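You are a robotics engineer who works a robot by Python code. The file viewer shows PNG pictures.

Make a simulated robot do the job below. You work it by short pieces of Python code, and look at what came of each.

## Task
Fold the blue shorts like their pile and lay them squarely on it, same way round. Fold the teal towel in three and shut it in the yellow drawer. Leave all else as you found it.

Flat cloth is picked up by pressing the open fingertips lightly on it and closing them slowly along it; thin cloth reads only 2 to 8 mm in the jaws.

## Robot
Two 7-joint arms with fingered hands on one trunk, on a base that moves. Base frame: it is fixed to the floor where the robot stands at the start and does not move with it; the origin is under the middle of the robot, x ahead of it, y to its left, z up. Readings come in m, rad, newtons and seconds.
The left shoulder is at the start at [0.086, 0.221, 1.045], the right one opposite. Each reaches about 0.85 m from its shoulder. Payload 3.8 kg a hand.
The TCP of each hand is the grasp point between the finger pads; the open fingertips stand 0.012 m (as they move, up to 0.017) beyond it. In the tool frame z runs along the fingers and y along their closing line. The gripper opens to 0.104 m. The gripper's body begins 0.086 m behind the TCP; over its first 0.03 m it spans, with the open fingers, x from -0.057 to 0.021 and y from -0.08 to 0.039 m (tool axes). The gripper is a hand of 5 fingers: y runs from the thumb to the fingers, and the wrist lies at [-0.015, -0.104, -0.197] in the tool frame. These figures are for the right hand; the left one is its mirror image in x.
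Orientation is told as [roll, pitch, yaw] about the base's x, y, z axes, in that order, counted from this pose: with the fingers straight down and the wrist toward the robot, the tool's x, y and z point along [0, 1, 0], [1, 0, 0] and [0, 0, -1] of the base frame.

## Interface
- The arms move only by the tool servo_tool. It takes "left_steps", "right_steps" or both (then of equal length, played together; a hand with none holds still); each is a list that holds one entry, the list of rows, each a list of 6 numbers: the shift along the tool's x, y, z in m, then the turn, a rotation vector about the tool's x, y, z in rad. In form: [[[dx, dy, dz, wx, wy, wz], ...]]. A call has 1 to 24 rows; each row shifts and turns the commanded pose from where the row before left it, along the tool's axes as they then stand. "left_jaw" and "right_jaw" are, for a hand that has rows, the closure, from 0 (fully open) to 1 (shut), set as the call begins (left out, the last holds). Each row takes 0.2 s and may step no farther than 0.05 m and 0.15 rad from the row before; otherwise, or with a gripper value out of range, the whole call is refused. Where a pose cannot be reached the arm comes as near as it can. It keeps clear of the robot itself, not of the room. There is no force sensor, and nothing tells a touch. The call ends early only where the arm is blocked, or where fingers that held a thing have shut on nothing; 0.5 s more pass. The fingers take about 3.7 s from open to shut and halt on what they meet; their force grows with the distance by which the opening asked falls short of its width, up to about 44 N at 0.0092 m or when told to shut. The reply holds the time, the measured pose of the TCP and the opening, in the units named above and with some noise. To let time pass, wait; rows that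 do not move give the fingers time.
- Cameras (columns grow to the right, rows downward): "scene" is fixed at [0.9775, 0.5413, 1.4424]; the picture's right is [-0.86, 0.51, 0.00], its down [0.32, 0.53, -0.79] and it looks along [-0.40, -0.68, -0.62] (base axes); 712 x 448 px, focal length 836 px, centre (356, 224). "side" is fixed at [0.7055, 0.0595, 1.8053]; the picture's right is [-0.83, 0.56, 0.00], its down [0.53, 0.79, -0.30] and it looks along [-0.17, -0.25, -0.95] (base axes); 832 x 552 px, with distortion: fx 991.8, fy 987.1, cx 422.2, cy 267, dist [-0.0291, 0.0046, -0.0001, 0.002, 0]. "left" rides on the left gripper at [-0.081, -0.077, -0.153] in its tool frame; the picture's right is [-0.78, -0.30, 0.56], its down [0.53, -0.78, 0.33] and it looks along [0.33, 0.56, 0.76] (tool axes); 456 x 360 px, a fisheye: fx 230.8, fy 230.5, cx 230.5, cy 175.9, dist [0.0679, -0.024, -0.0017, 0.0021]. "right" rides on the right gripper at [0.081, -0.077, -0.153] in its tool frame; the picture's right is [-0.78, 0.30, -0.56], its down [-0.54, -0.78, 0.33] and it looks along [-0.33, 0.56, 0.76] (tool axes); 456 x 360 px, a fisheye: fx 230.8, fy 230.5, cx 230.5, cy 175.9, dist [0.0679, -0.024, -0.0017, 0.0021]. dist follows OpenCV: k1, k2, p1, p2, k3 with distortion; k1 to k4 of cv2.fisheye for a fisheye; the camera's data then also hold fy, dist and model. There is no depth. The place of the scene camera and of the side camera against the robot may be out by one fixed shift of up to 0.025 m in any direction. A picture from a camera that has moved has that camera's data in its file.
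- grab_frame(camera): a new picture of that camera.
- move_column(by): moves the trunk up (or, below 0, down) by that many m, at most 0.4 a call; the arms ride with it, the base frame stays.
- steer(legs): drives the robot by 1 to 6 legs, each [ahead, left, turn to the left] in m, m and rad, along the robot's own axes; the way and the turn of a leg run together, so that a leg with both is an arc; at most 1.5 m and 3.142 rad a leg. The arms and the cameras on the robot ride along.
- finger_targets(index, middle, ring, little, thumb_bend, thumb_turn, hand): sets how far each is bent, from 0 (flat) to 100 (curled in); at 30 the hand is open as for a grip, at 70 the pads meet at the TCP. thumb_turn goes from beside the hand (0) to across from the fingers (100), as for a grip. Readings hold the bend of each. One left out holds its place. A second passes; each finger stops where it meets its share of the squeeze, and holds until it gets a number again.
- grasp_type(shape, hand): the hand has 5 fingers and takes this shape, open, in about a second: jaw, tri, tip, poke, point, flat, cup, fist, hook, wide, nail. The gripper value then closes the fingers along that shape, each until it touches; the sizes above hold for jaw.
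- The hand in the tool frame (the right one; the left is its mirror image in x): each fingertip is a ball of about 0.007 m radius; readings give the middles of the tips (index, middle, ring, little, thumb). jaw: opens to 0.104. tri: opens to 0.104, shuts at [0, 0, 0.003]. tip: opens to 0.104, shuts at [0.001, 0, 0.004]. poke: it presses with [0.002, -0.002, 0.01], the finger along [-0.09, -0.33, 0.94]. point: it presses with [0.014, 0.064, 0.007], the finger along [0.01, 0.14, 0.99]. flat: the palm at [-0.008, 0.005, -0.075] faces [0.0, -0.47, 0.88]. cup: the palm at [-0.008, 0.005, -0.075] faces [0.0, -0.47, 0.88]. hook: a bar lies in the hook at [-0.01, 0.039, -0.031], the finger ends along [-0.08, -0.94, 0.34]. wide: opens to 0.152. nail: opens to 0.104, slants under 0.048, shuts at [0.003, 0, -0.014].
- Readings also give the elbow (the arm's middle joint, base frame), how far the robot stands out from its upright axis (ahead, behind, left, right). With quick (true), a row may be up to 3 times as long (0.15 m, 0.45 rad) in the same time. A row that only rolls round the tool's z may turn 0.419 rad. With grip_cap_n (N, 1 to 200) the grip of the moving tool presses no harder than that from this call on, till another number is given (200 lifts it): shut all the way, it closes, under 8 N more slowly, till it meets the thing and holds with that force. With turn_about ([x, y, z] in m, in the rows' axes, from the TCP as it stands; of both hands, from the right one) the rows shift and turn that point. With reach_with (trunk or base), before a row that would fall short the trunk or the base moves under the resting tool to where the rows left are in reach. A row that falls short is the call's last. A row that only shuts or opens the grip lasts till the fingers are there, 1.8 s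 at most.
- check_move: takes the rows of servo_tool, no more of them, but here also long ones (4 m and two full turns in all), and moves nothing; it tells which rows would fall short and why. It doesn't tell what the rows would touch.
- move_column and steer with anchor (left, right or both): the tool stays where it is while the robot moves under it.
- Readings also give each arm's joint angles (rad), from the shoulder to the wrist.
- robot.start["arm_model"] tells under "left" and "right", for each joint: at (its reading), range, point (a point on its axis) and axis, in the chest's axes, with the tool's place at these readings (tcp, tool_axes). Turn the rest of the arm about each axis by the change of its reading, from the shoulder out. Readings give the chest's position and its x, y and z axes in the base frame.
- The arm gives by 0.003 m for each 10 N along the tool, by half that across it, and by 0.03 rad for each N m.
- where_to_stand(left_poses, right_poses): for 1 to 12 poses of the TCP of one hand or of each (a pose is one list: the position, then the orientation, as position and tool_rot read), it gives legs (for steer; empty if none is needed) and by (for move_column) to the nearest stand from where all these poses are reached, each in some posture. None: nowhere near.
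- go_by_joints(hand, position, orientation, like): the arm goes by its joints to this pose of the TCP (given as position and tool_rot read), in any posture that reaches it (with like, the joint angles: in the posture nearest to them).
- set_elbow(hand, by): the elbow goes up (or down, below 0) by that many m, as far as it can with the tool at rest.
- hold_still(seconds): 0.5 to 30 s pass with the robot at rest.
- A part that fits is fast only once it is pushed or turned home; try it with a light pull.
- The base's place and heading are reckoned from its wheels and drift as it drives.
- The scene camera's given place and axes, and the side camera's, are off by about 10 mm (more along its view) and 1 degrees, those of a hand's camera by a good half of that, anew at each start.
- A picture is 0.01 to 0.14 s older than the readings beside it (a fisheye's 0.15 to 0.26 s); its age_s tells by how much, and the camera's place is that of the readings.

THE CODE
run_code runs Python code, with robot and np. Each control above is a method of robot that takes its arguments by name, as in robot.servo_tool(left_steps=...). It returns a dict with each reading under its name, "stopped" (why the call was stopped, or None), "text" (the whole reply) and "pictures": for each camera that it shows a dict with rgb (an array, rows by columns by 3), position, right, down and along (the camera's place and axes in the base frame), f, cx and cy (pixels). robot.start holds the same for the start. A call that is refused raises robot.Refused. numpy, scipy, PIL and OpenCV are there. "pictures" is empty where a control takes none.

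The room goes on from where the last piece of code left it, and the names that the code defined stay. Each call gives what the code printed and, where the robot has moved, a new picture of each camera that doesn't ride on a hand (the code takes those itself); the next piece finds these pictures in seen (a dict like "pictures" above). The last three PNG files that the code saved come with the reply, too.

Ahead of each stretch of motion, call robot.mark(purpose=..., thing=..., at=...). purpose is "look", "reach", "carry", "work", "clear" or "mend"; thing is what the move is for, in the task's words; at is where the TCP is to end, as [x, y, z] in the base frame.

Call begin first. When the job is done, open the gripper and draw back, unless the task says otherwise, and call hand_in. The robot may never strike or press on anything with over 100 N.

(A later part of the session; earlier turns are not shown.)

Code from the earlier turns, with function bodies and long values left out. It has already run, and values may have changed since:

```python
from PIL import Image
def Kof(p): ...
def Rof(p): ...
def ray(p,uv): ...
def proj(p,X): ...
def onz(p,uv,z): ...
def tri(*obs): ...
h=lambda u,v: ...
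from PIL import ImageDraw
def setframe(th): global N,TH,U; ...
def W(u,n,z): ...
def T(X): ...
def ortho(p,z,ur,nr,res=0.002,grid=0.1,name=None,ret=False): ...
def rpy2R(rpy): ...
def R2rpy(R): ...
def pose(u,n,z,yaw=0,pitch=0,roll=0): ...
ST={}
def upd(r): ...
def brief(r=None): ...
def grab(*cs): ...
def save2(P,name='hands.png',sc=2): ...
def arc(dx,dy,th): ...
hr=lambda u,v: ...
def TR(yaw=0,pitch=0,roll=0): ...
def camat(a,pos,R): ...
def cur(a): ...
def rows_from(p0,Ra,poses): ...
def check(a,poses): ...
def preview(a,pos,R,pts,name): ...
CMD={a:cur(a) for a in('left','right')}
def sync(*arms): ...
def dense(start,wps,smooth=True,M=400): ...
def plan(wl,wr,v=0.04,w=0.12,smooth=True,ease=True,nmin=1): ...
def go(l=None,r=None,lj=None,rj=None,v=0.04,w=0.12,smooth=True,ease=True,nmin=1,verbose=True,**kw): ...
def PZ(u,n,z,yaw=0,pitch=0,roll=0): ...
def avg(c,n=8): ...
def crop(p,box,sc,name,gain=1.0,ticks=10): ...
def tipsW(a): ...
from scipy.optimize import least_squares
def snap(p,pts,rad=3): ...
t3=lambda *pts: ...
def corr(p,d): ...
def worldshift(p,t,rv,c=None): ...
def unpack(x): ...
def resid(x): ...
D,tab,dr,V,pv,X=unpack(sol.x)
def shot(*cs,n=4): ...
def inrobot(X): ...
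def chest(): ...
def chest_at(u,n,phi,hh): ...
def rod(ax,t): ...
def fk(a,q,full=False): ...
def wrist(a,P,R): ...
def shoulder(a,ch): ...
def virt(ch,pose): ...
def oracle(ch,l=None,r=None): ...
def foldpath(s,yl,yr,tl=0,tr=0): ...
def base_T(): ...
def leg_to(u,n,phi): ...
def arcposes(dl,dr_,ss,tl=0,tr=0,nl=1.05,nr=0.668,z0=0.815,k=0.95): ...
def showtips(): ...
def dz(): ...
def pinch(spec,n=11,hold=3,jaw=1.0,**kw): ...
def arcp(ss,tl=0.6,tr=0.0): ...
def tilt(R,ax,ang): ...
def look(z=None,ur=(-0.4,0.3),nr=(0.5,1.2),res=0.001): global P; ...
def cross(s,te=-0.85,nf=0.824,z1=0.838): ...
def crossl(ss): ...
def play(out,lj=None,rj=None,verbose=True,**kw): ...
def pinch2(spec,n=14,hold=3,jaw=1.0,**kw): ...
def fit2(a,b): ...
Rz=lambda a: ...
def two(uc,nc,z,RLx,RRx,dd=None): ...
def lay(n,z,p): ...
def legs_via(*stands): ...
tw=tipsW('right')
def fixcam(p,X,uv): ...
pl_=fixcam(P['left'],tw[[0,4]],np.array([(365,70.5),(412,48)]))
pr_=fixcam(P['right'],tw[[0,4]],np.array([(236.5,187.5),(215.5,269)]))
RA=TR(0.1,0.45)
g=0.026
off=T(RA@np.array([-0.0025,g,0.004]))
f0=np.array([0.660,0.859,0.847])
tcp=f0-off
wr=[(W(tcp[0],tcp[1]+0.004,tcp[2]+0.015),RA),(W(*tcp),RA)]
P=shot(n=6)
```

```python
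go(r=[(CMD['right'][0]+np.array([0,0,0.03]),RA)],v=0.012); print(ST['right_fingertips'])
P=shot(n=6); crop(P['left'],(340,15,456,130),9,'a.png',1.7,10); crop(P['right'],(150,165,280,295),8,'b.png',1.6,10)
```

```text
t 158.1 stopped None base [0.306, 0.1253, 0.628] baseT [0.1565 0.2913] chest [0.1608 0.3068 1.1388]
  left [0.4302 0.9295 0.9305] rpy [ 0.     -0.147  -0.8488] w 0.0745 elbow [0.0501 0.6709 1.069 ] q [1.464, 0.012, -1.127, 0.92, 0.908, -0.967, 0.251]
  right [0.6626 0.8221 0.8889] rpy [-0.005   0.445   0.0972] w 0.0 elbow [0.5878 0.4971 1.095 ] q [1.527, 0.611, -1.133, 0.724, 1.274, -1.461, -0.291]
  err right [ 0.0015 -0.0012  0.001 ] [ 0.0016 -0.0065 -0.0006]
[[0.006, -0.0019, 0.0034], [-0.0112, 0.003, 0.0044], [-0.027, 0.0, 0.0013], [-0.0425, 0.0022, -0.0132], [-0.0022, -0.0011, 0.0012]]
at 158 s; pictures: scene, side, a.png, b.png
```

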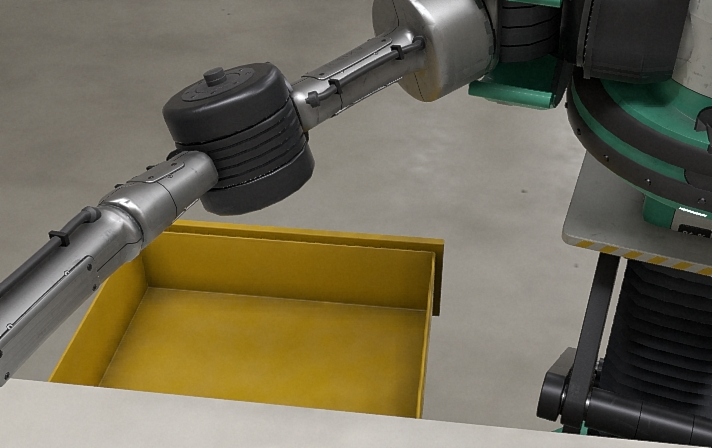

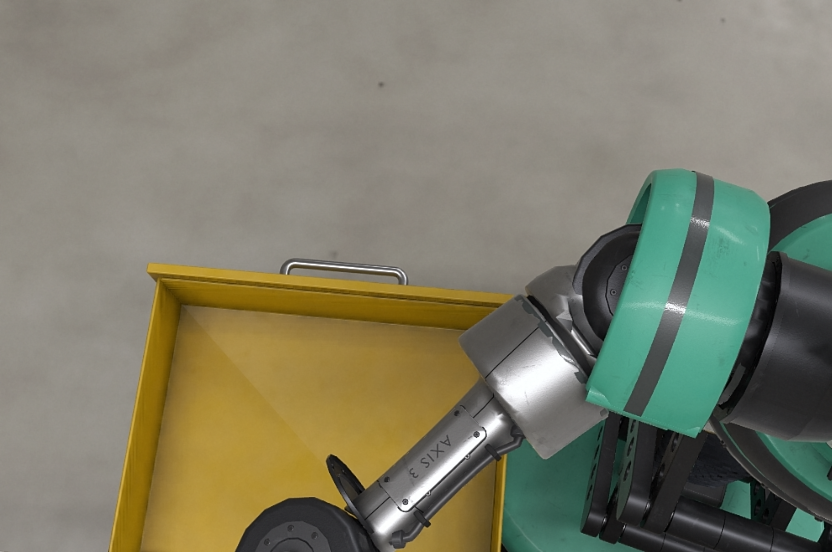

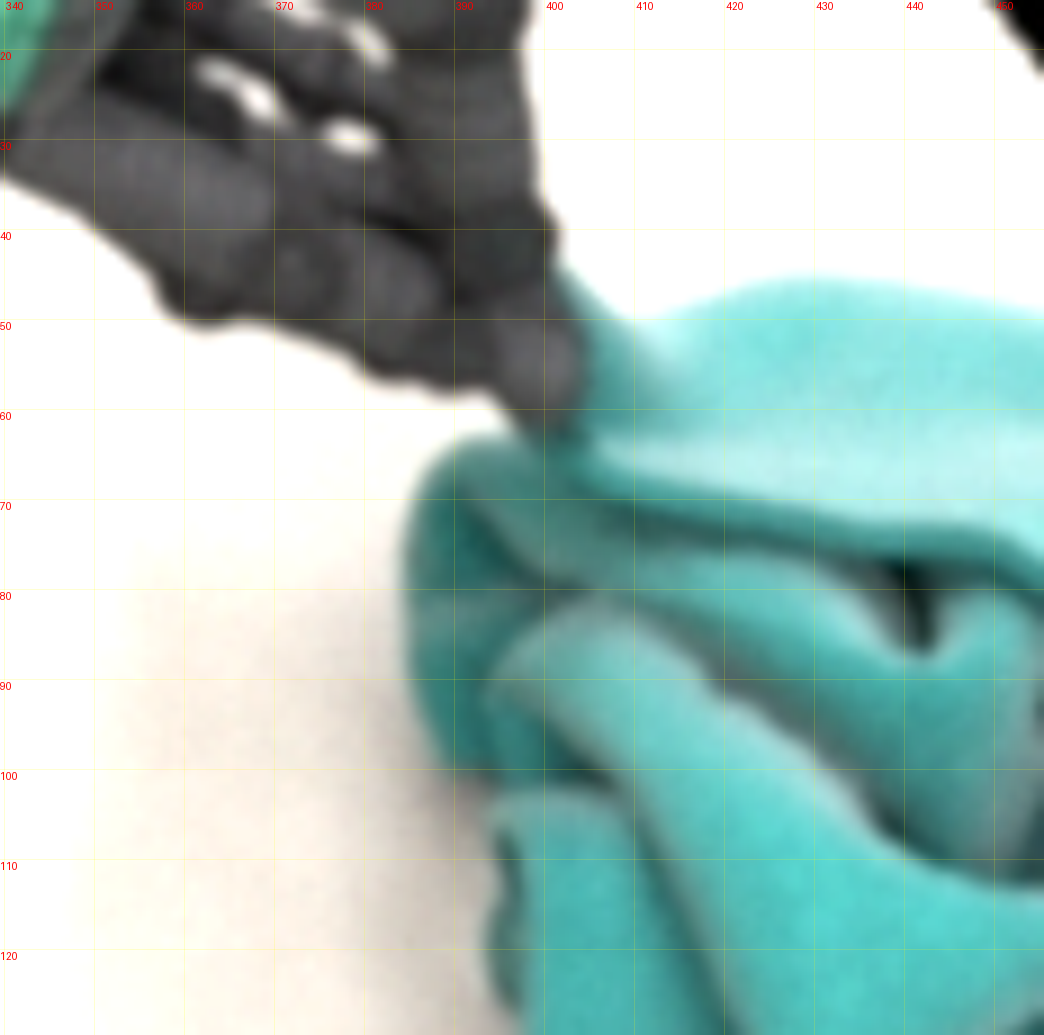

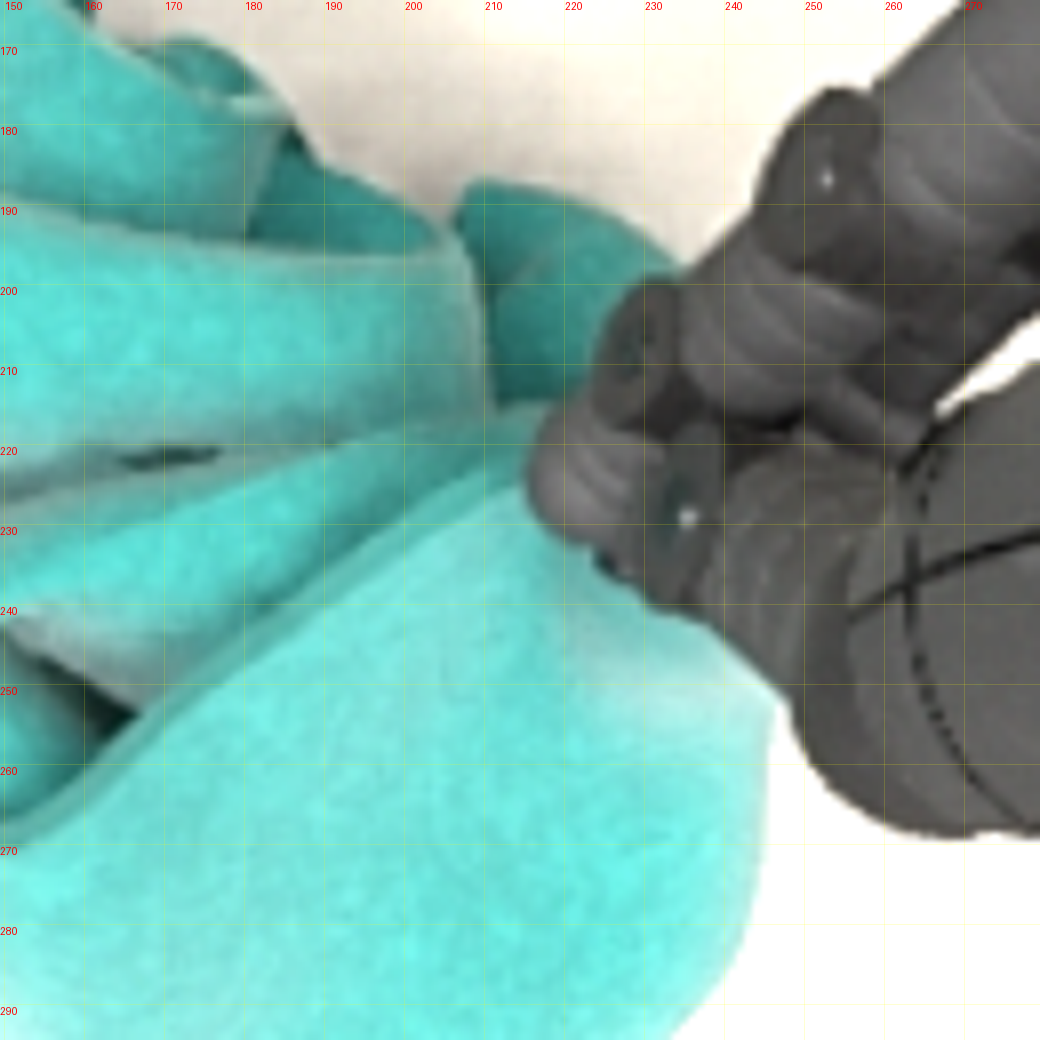

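```python
wr=[(W(0.65,0.80,0.98),TR(0.1,0.25)),PZ(0.60,0.77,1.15,0.1,-0.15)]
wl=[PZ(0.33,0.88,0.98,-0.8,-0.25),PZ(0.22,0.80,1.03,-0.75,-0.45)]
t_=oracle(None,wl,wr); print(t_)
if t_.startswith('every'):
    robot.mark(purpose='work',thing='teal towel',at=list(W(0.45,0.75,1.4)))
    go(l=wl,r=wr,v=0.022); print(ST['right_fingertips'])
    P=shot(); save2(P)
```

```text
every row is in reach
t 161.6 stopped None base [0.306, 0.1253, 0.628] baseT [0.1565 0.2913] chest [0.1608 0.3072 1.1386]
  left [0.2202 0.7996 1.0299] rpy [-0.002  -0.454  -0.7508] w 0.0745 elbow [-0.2211  0.6208  1.0558] q [1.208, 0.965, -0.93, 2.304, 0.742, -1.073, 0.798]
  right [0.6013 0.7691 1.1505] rpy [ 0.002  -0.147   0.0972] w 0.0 elbow [0.6649 0.3755 1.136 ] q [1.621, 1.1, -0.84, 1.625, 1.445, -1.422, 0.122]
  err left [ 0.0002 -0.0004 -0.0001] [-0.0013 -0.0042 -0.0017]
  err right [ 0.0013 -0.0009  0.0005] [-0.0014  0.0033 -0.0025]
[[0.006, -0.0019, 0.0034], [-0.0112, 0.003, 0.0044], [-0.027, 0.0, 0.0013], [-0.0425, 0.0022, -0.0132], [-0.0008, 0.0001, 0.0012]]
at 163 s; pictures: scene, side, hands.png
```

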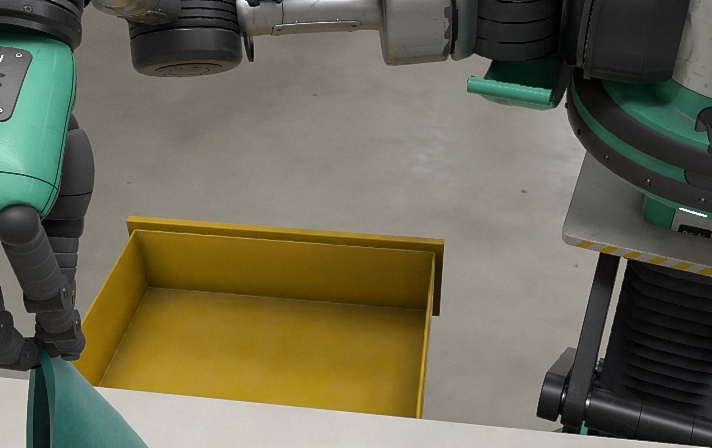

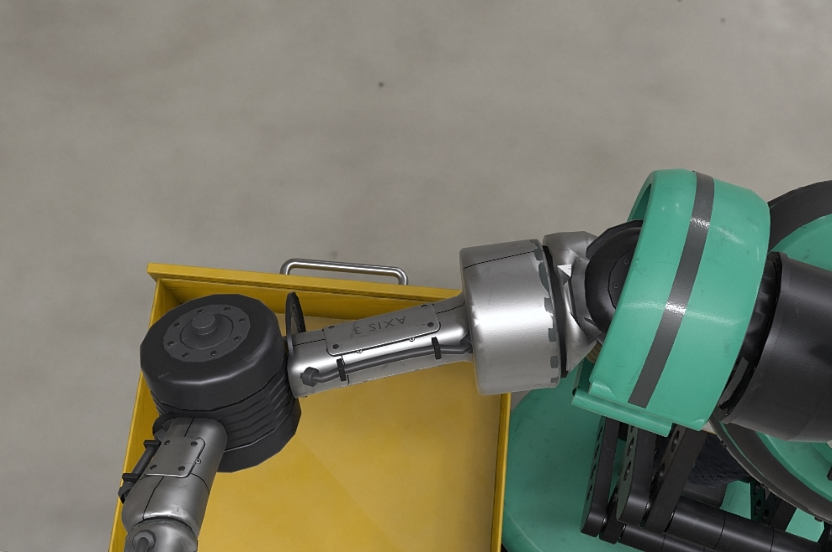

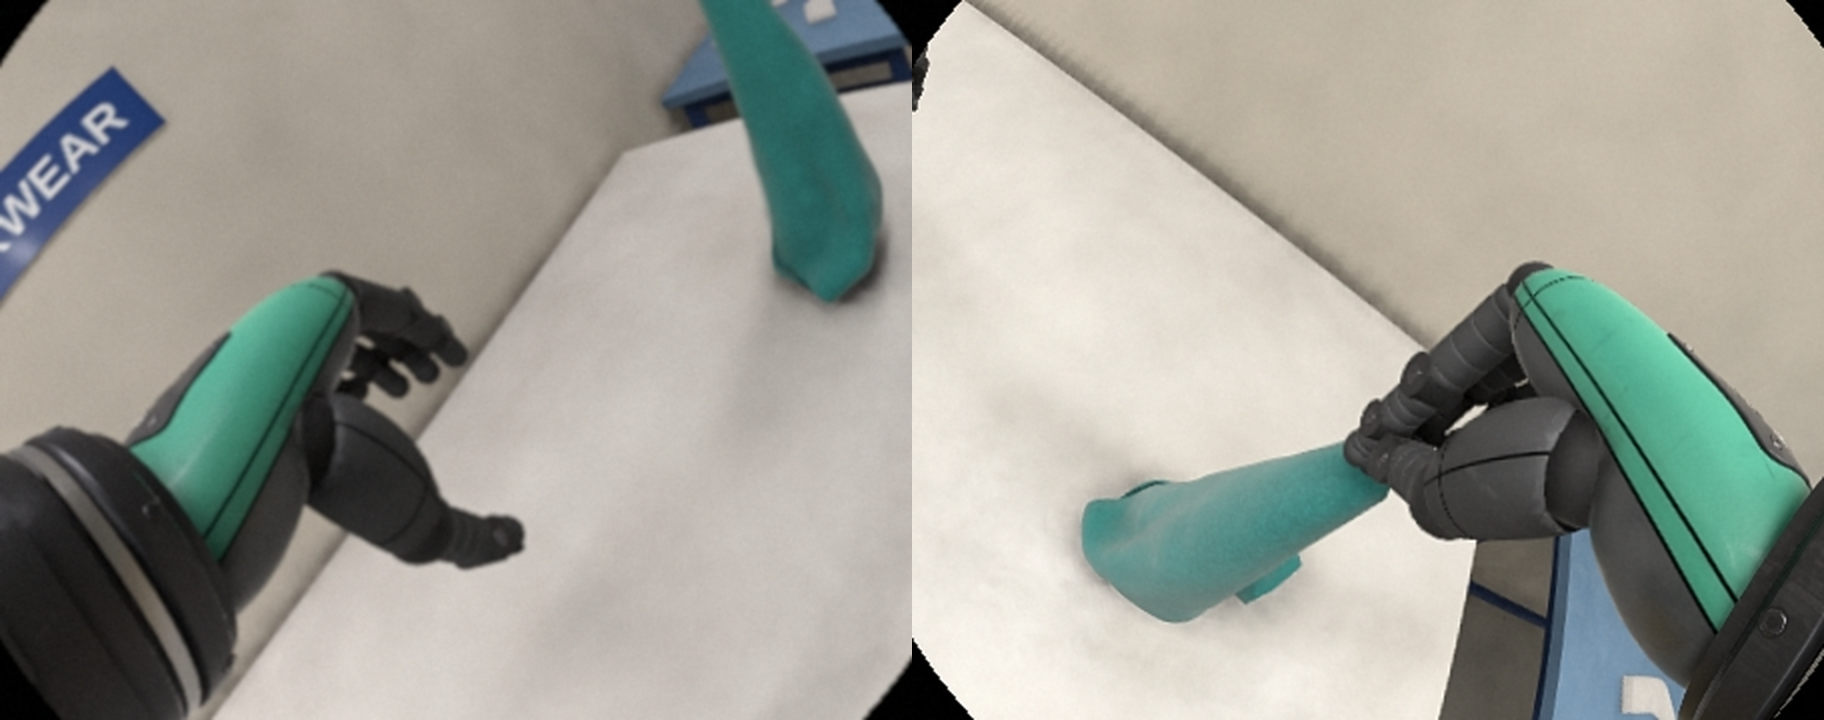

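```python
wr=[PZ(0.56,0.73,1.30,0.5,-0.5),PZ(0.47,0.66,1.46,1.0,-0.8)]
wl=[PZ(0.20,0.80,1.05,-0.8,-0.55),PZ(0.17,0.80,1.08,-0.9,-0.7)]
t_=oracle(None,wl,wr); print(t_)
if t_.startswith('every'):
    go(l=wl,r=wr,v=0.028); print(ST['right_fingertips'])
    robot.hold_still(seconds=1.0)
    P=shot(); save2(P)
```

```text
every row is in reach
t 166.9 stopped None base [0.306, 0.1253, 0.628] baseT [0.1565 0.2913] chest [0.1609 0.307  1.1381]
  left [0.1697 0.7993 1.0796] rpy [-0.004  -0.7    -0.8938] w 0.0745 elbow [-0.2951  0.5472  1.0981] q [1.08, 1.349, -0.784, 2.384, 0.911, -0.541, 0.684]
  right [0.4715 0.6587 1.461 ] rpy [ 0.002  -0.803   0.9962] w 0.0 elbow [0.6221 0.4398 1.2168] q [2.004, 0.766, -0.471, 1.192, 2.101, -1.545, -0.286]
  err left [-0.0003 -0.0007 -0.0004] [-0.0031  0.      0.0036]
  err right [ 0.0015 -0.0013  0.001 ] [ 0.0024  0.0022 -0.0024]
[[0.006, -0.0019, 0.0034], [-0.0122, 0.0038, 0.0047], [-0.027, 0.0, 0.0013], [-0.0425, 0.0022, -0.0132], [-0.002, 0.0008, 0.001]]
at 170 s; pictures: scene, side, hands.png
```

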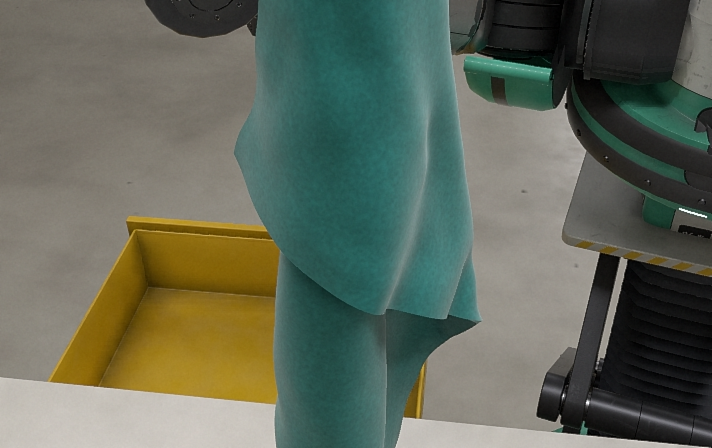

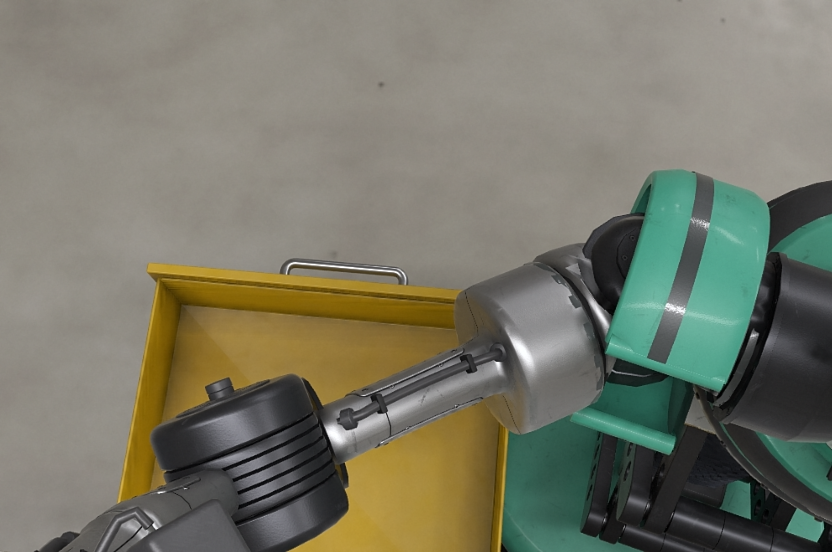

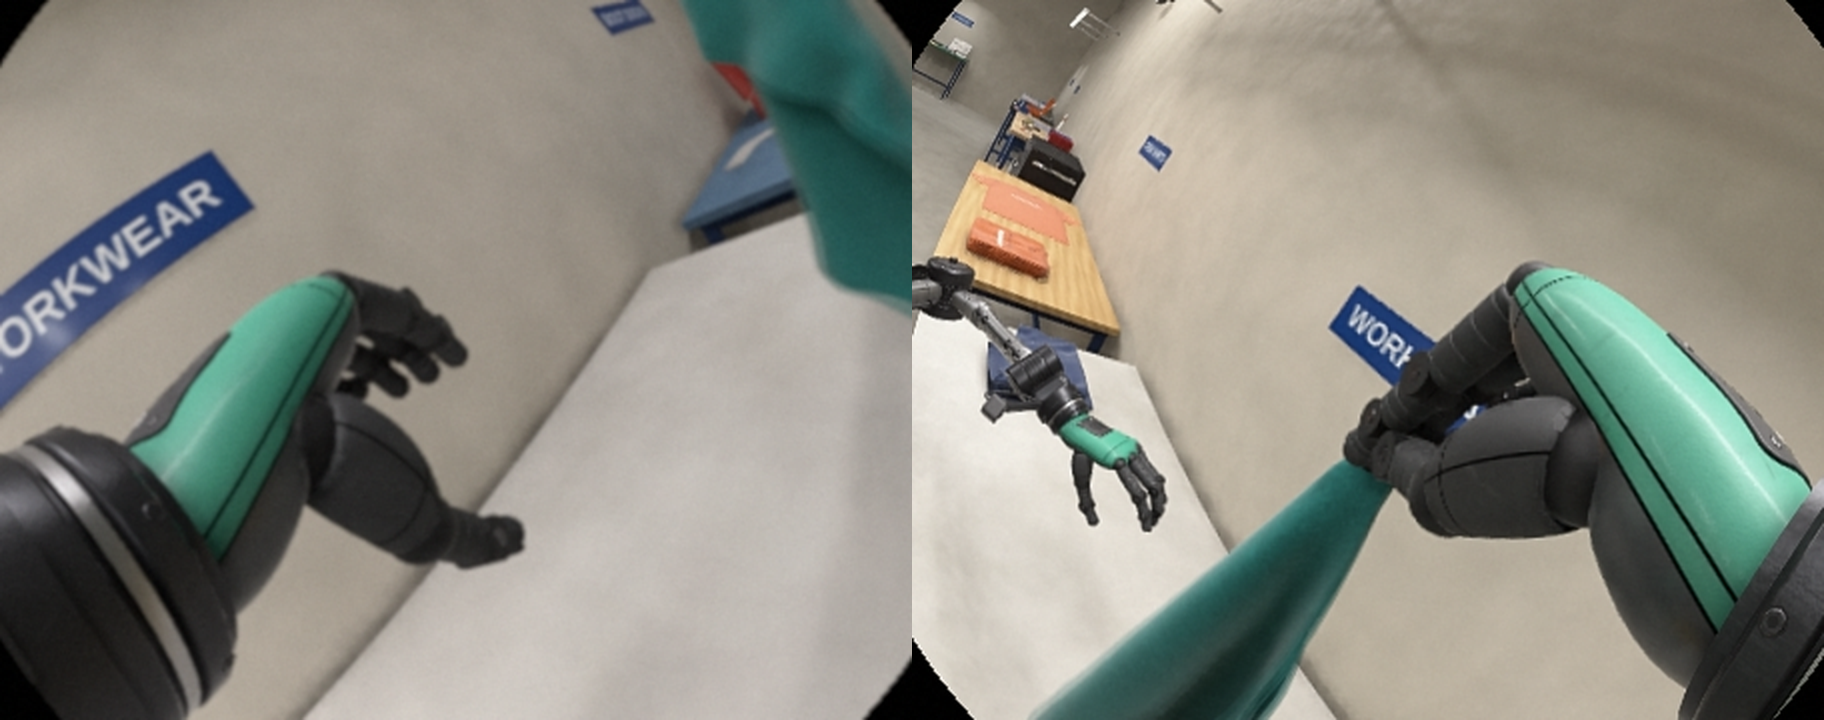

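```python
r=robot.grab_frame(camera='scene'); FS=r['pictures']['scene']
def fixed(c,p):
    q=dict(V[c]); q['rgb']=p['rgb']; return q
Sc=fixed('scene',FS); print(T(Sc['position']))
def on_n(p,uv,nn):
    d=T(ray(p,uv)); o=T(p['position']); return o+d*((nn-o[1])/d[:,1])[:,None]
print(on_n(Sc,[(235,153),(280,250),(480,321),(340,447)],0.66).round(3)); print(on_n(Sc,[(385,315)],0.72).round(3))
brief()
Bguess=[W(0.47,0.66,1.18),W(0.52,0.72,1.40),W(0.52,0.72,0.95)]
ims=[]
for c in [(0.30,0.66,1.15,-0.25,0,-0.8),(0.30,0.66,1.10,-0.25,0,-1.1),(0.28,0.64,1.12,-0.3,-0.3,-1.0),(0.30,0.70,1.10,-0.3,-0.2,-1.3)]:
    ps=PZ(*c); p=camat('left',*ps); I=Image.fromarray(P['left']['rgb']); d=ImageDraw.Draw(I); uv=proj(p,Bguess)
    d.line([tuple(uv[1]),tuple(uv[2])],fill=(255,0,0)); d.ellipse([*(uv[0]-4),*(uv[0]+4)],outline=(255,255,0)); ims.append(np.array(I))
    print(c,T(p['position']),T(wrist('left',*ps)),oracle(None,[ps],[PZ(0.52,0.72,1.46,-0.6,-0.7)]))
Image.fromarray(np.vstack([np.hstack(ims[:2]),np.hstack(ims[2:])])).save('c.png')
```

```text
[0.4291 1.0361 1.4349]
[[0.548 0.66  1.184]
 [0.527 0.66  1.117]
 [0.405 0.66  1.073]
 [0.494 0.66  0.935]]
[[0.458 0.72  1.129]]
t 166.9 stopped None base [0.306, 0.1253, 0.628] baseT [0.1565 0.2913] chest [0.1609 0.307  1.1381]
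  left [0.1697 0.7993 1.0796] rpy [-0.004  -0.7    -0.8938] w 0.0745 elbow [-0.2951  0.5472  1.0981] q [1.08, 1.349, -0.784, 2.384, 0.911, -0.541, 0.684]
  right [0.4715 0.6587 1.461 ] rpy [ 0.002  -0.803   0.9962] w 0.0 elbow [0.6221 0.4398 1.2168] q [2.004, 0.766, -0.471, 1.192, 2.101, -1.545, -0.286]
(0.3, 0.66, 1.15, -0.25, 0, -0.8) [0.2301 0.5981 1.3146] [0.1272 0.5968 1.2765] every row is in reach
(0.3, 0.66, 1.1, -0.25, 0, -1.1) [0.1852 0.6096 1.2418] [0.0976 0.6044 1.176 ] every row is in reach
(0.28, 0.64, 1.12, -0.3, -0.3, -1.0) [0.1647 0.5517 1.2414] [0.0763 0.57   1.1789] left hand would fall short: row 1 (row 1: joint 4 at its end (1 is at the shoulder); short by 0.109 m and 0.524 rad; the last pose is in reach with the trunk moved by -0.15 m; with reach_with the robot looks for a place from which the rows are in reach)
(0.3, 0.7, 1.1, -0.3, -0.2, -1.3) [0.1513 0.6419 1.2016] [0.0825 0.6526 1.1168] every row is in reach
at 175 s; pictures: scene, side, c.png
```

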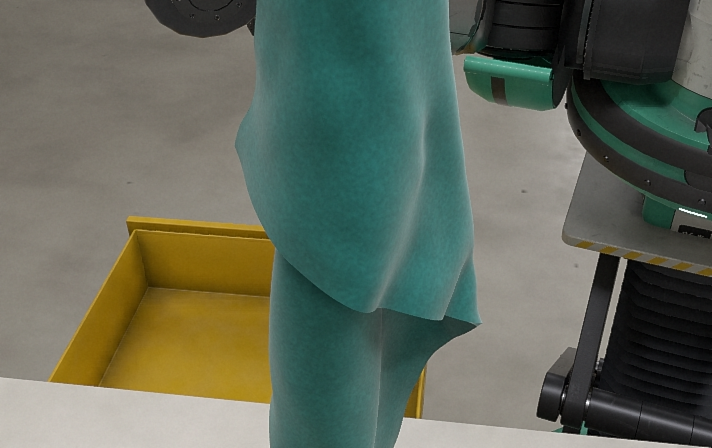

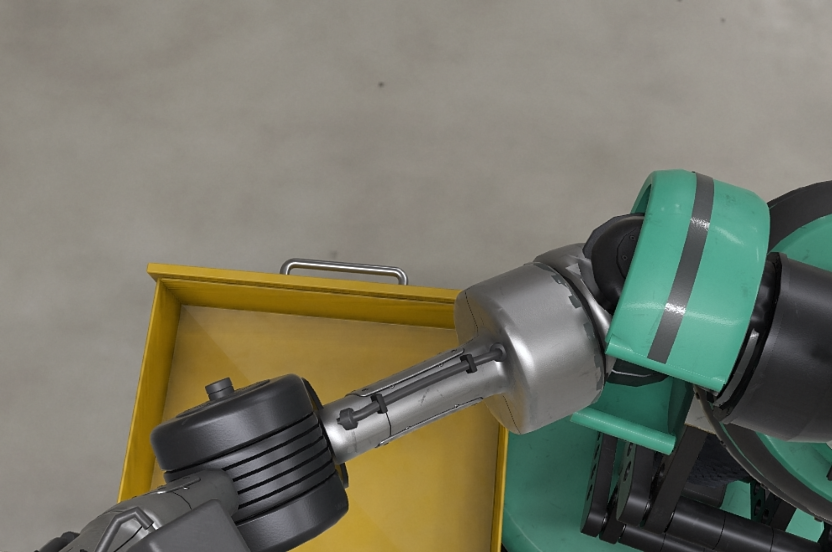

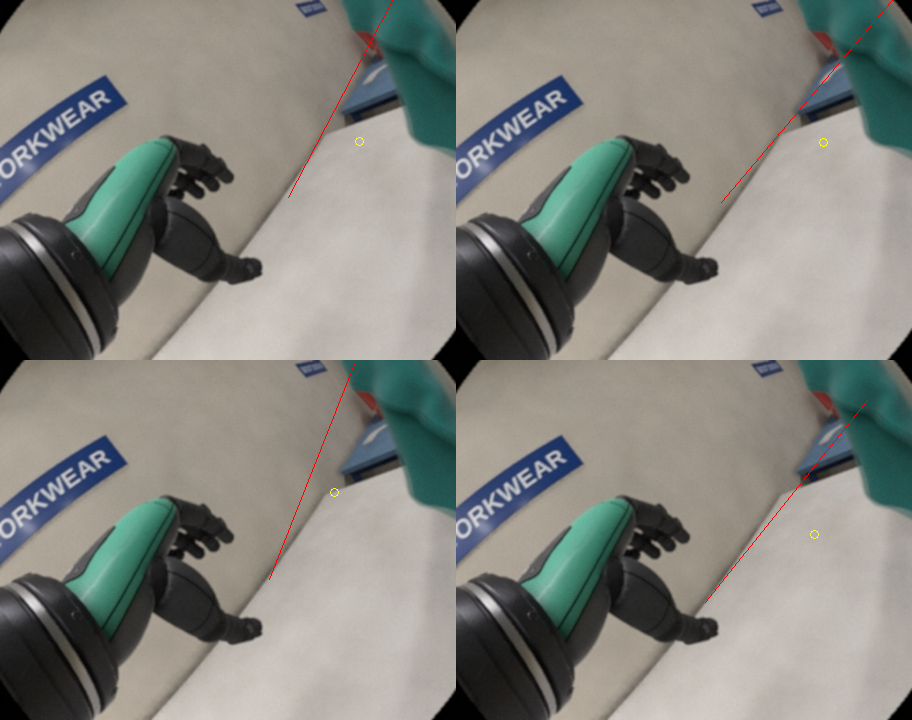

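```python
wr=[PZ(0.50,0.76,1.46,-0.6,-0.7)]; wl=[PZ(0.28,0.71,1.12,-0.25,0,-1.0)]
t_=oracle(None,wl,wr); print(t_)
def look3():
    global P,Sc
    P=shot(n=3); save2(P); Sc=fixed('scene',robot.grab_frame(camera='scene')['pictures']['scene'])
if t_.startswith('every'):
    robot.mark(purpose='reach',thing='teal towel',at=list(W(0.47,0.70,1.18)))
    go(l=wl,r=wr,v=0.03,w=0.09); print(ST['right_fingertips'])
    robot.hold_still(seconds=1.5); look3()
```

```text
every row is in reach
t 180.5 stopped None base [0.306, 0.1253, 0.628] baseT [0.1565 0.2913] chest [0.1607 0.3071 1.1377]
  left [0.2798 0.7091 1.1204] rpy [-0.997   0.002  -0.2468] w 0.0745 elbow [-0.1986  0.6358  1.048 ] q [1.208, 0.86, -0.737, 2.358, 1.084, -1.105, 1.717]
  right [0.5011 0.7589 1.4609] rpy [ 0.007  -0.7    -0.6048] w 0.0 elbow [0.5706 0.4415 1.3009] q [2.403, 0.599, -1.143, 1.449, 0.792, -1.752, 0.813]
  err left [-0.0002 -0.0009  0.0004] [0.0012 0.0034 0.0032]
  err right [ 0.0011 -0.0011  0.0009] [ 0.0051  0.0015 -0.0003]
[[0.0053, -0.002, 0.0029], [-0.0131, 0.0039, 0.0065], [-0.027, 0.0, 0.0013], [-0.0425, 0.0022, -0.0132], [-0.0019, 0.0023, 0.0003]]
at 184 s; pictures: scene, side, hands.png
```

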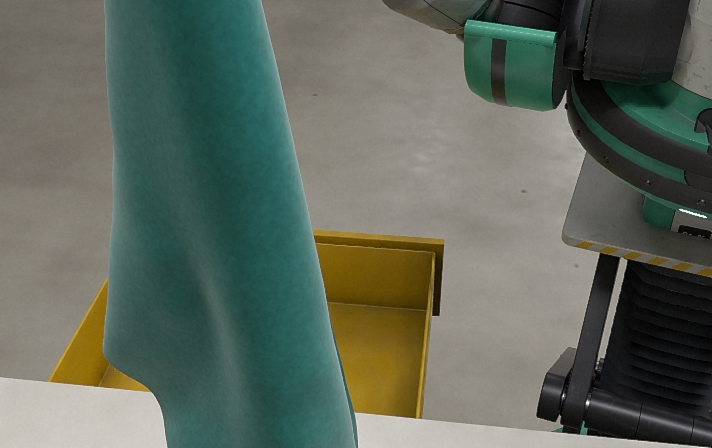

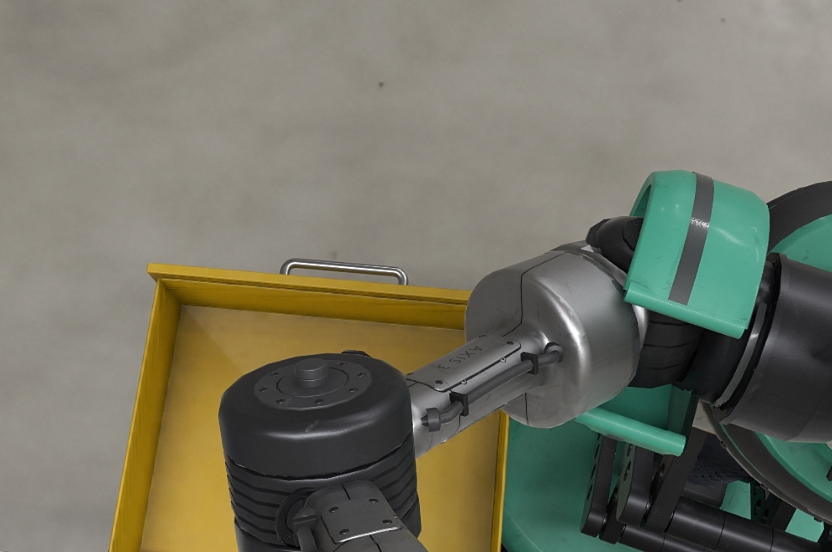

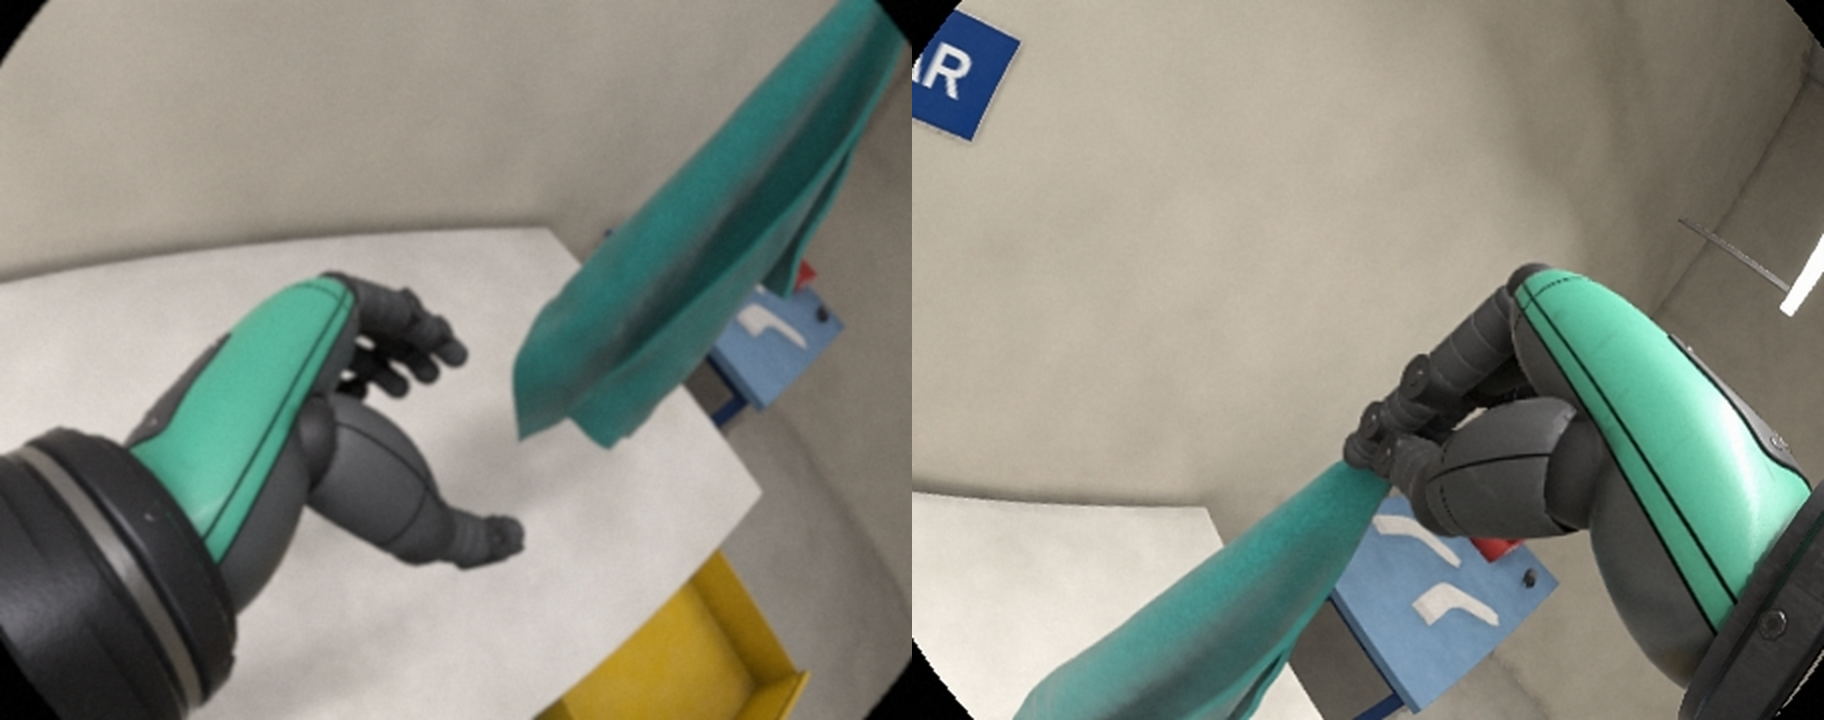

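```python
look3(); brief()
Sd=fixed('side',robot.grab_frame(camera='side')['pictures']['side'])
Image.fromarray(Sc['rgb']).save('sc.png'); Image.fromarray(Sd['rgb']).save('sd.png')
print(T(P['left']['position']),T(P['right']['position']),T(Sc['position']),T(Sd['position']))
```

```text
t 180.5 stopped None base [0.306, 0.1253, 0.628] baseT [0.1565 0.2913] chest [0.1607 0.3071 1.1377]
  left [0.2798 0.7091 1.1204] rpy [-0.997   0.002  -0.2468] w 0.0745 elbow [-0.1986  0.6358  1.048 ] q [1.208, 0.86, -0.737, 2.358, 1.084, -1.105, 1.717]
  right [0.5011 0.7589 1.4609] rpy [ 0.007  -0.7    -0.6048] w 0.0 elbow [0.5706 0.4415 1.3009] q [2.403, 0.599, -1.143, 1.449, 0.792, -1.752, 0.813]
[0.1731 0.6558 1.2763] [0.3576 0.6867 1.5289] [0.4291 1.0361 1.4349] [0.5154 0.5011 1.8026]
at 184 s; pictures: hands.png, sc.png, sd.png
```

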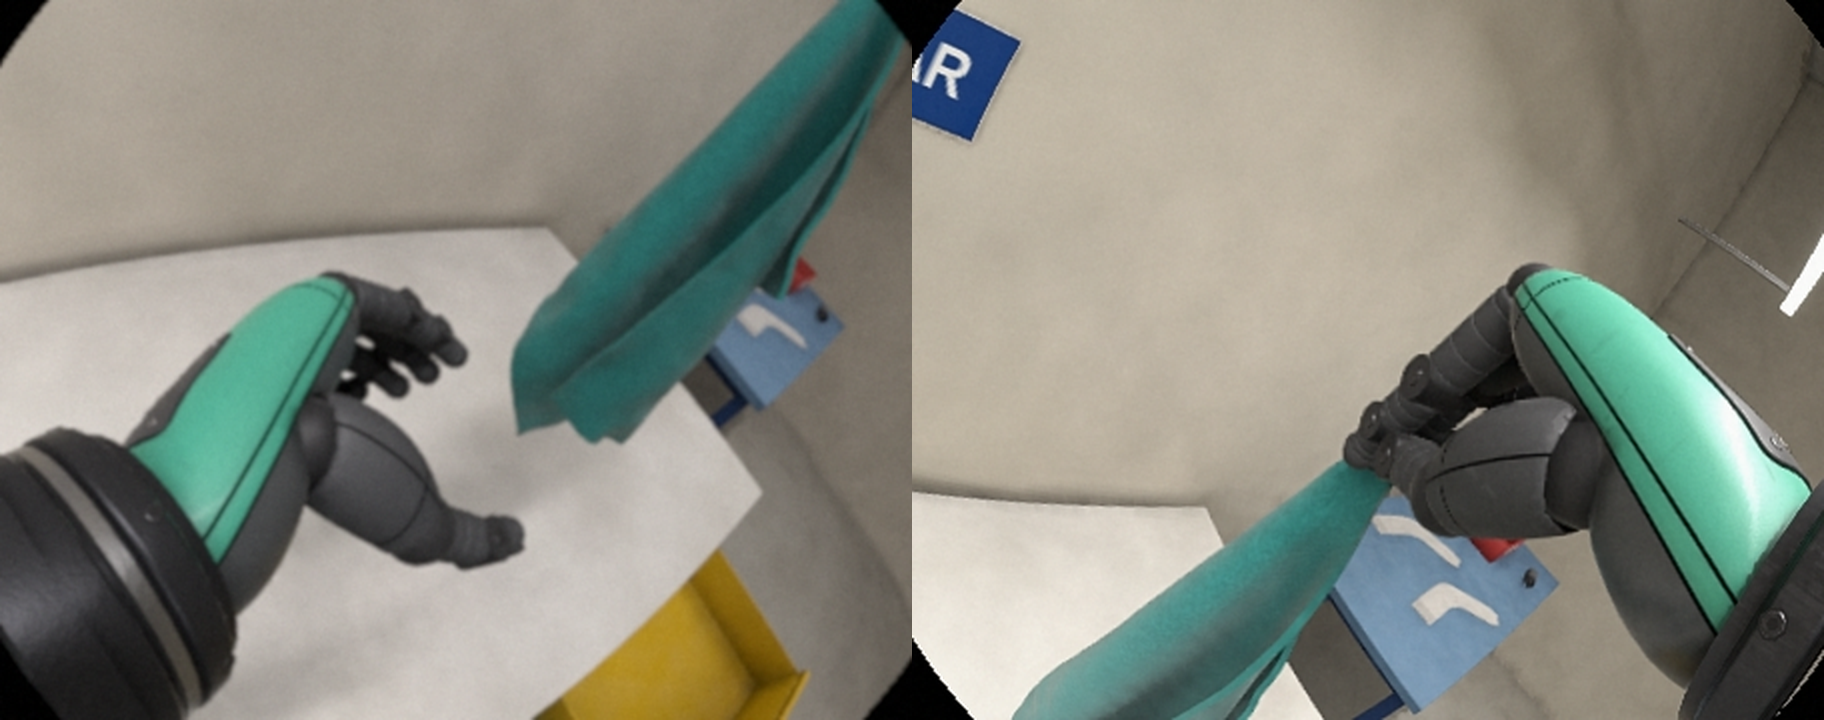

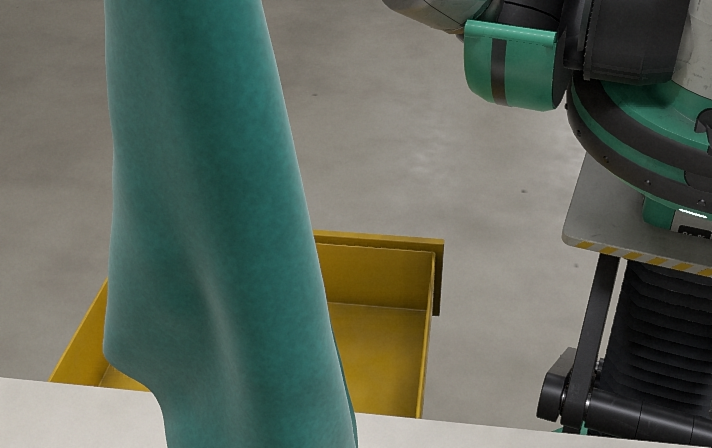

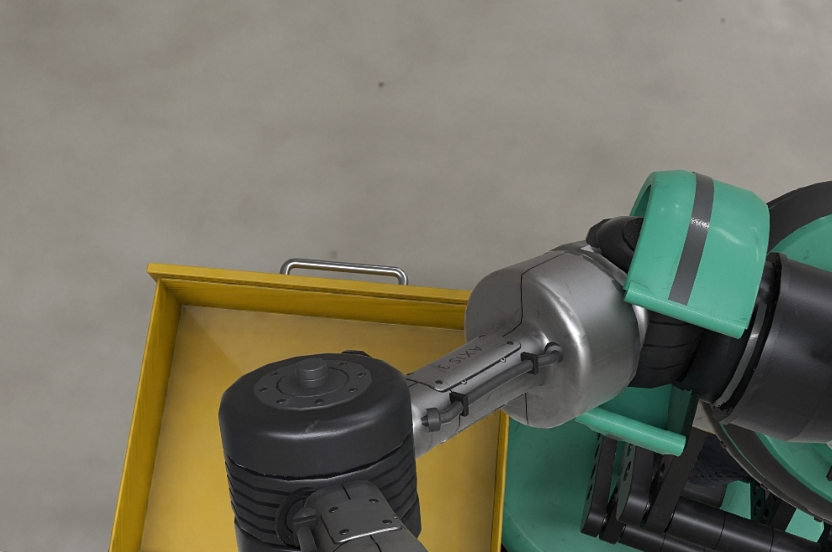

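```python
A=cur('right')[0]
for s in [(105,350),(130,372),(155,392)]:
    X,e=tri((Sc,s),(P['left'],h(785,295))); print(s,T(X),e,np.linalg.norm(X-A))
d=ray(P['left'],h(785,295))[0]; o=P['left']['position']
for t in np.arange(0.30,0.5,0.02):
    X=o+d*t; print(round(t,2),T(X),round(np.linalg.norm(X-A),3),proj(Sc,X).round(),proj(P['right'],X).round())
crop(P['left'],(320,0,456,170),7,'c1.png',gain=1.6)
crop(P['right'],(30,210,260,360),6,'c2.png',gain=1.3)
crop(P['left'],(240,120,360,240),8,'c3.png',gain=1.6)
```

```text
(105, 350) [0.6129 0.7237 1.1369] [0.0352, 0.0352] 0.34456073484946026
(130, 372) [0.5981 0.7277 1.1363] [0.0419, 0.0419] 0.34019795707793427
(155, 392) [0.5834 0.7315 1.1364] [0.048, 0.048] 0.3358983626039282
0.3 [0.4625 0.6848 1.2026] 0.271 [[385. 160.]] [[112. 412.]]
0.32 [0.4818 0.6868 1.1977] 0.274 [[347. 168.]] [[123. 406.]]
0.34 [0.5011 0.6887 1.1928] 0.277 [[309. 176.]] [[134. 401.]]
0.36 [0.5204 0.6906 1.1879] 0.282 [[272. 183.]] [[143. 395.]]
0.38 [0.5397 0.6926 1.183 ] 0.288 [[236. 190.]] [[152. 390.]]
0.4 [0.559  0.6945 1.1781] 0.296 [[200. 197.]] [[161. 385.]]
0.42 [0.5782 0.6964 1.1732] 0.304 [[165. 204.]] [[168. 381.]]
0.44 [0.5975 0.6984 1.1683] 0.314 [[130. 211.]] [[175. 376.]]
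0.46 [0.6168 0.7003 1.1634] 0.325 [[ 96. 218.]] [[182. 372.]]
0.48 [0.6361 0.7023 1.1584] 0.336 [[ 62. 225.]] [[188. 368.]]
at 184 s; pictures: c1.png, c2.png, c3.png
```

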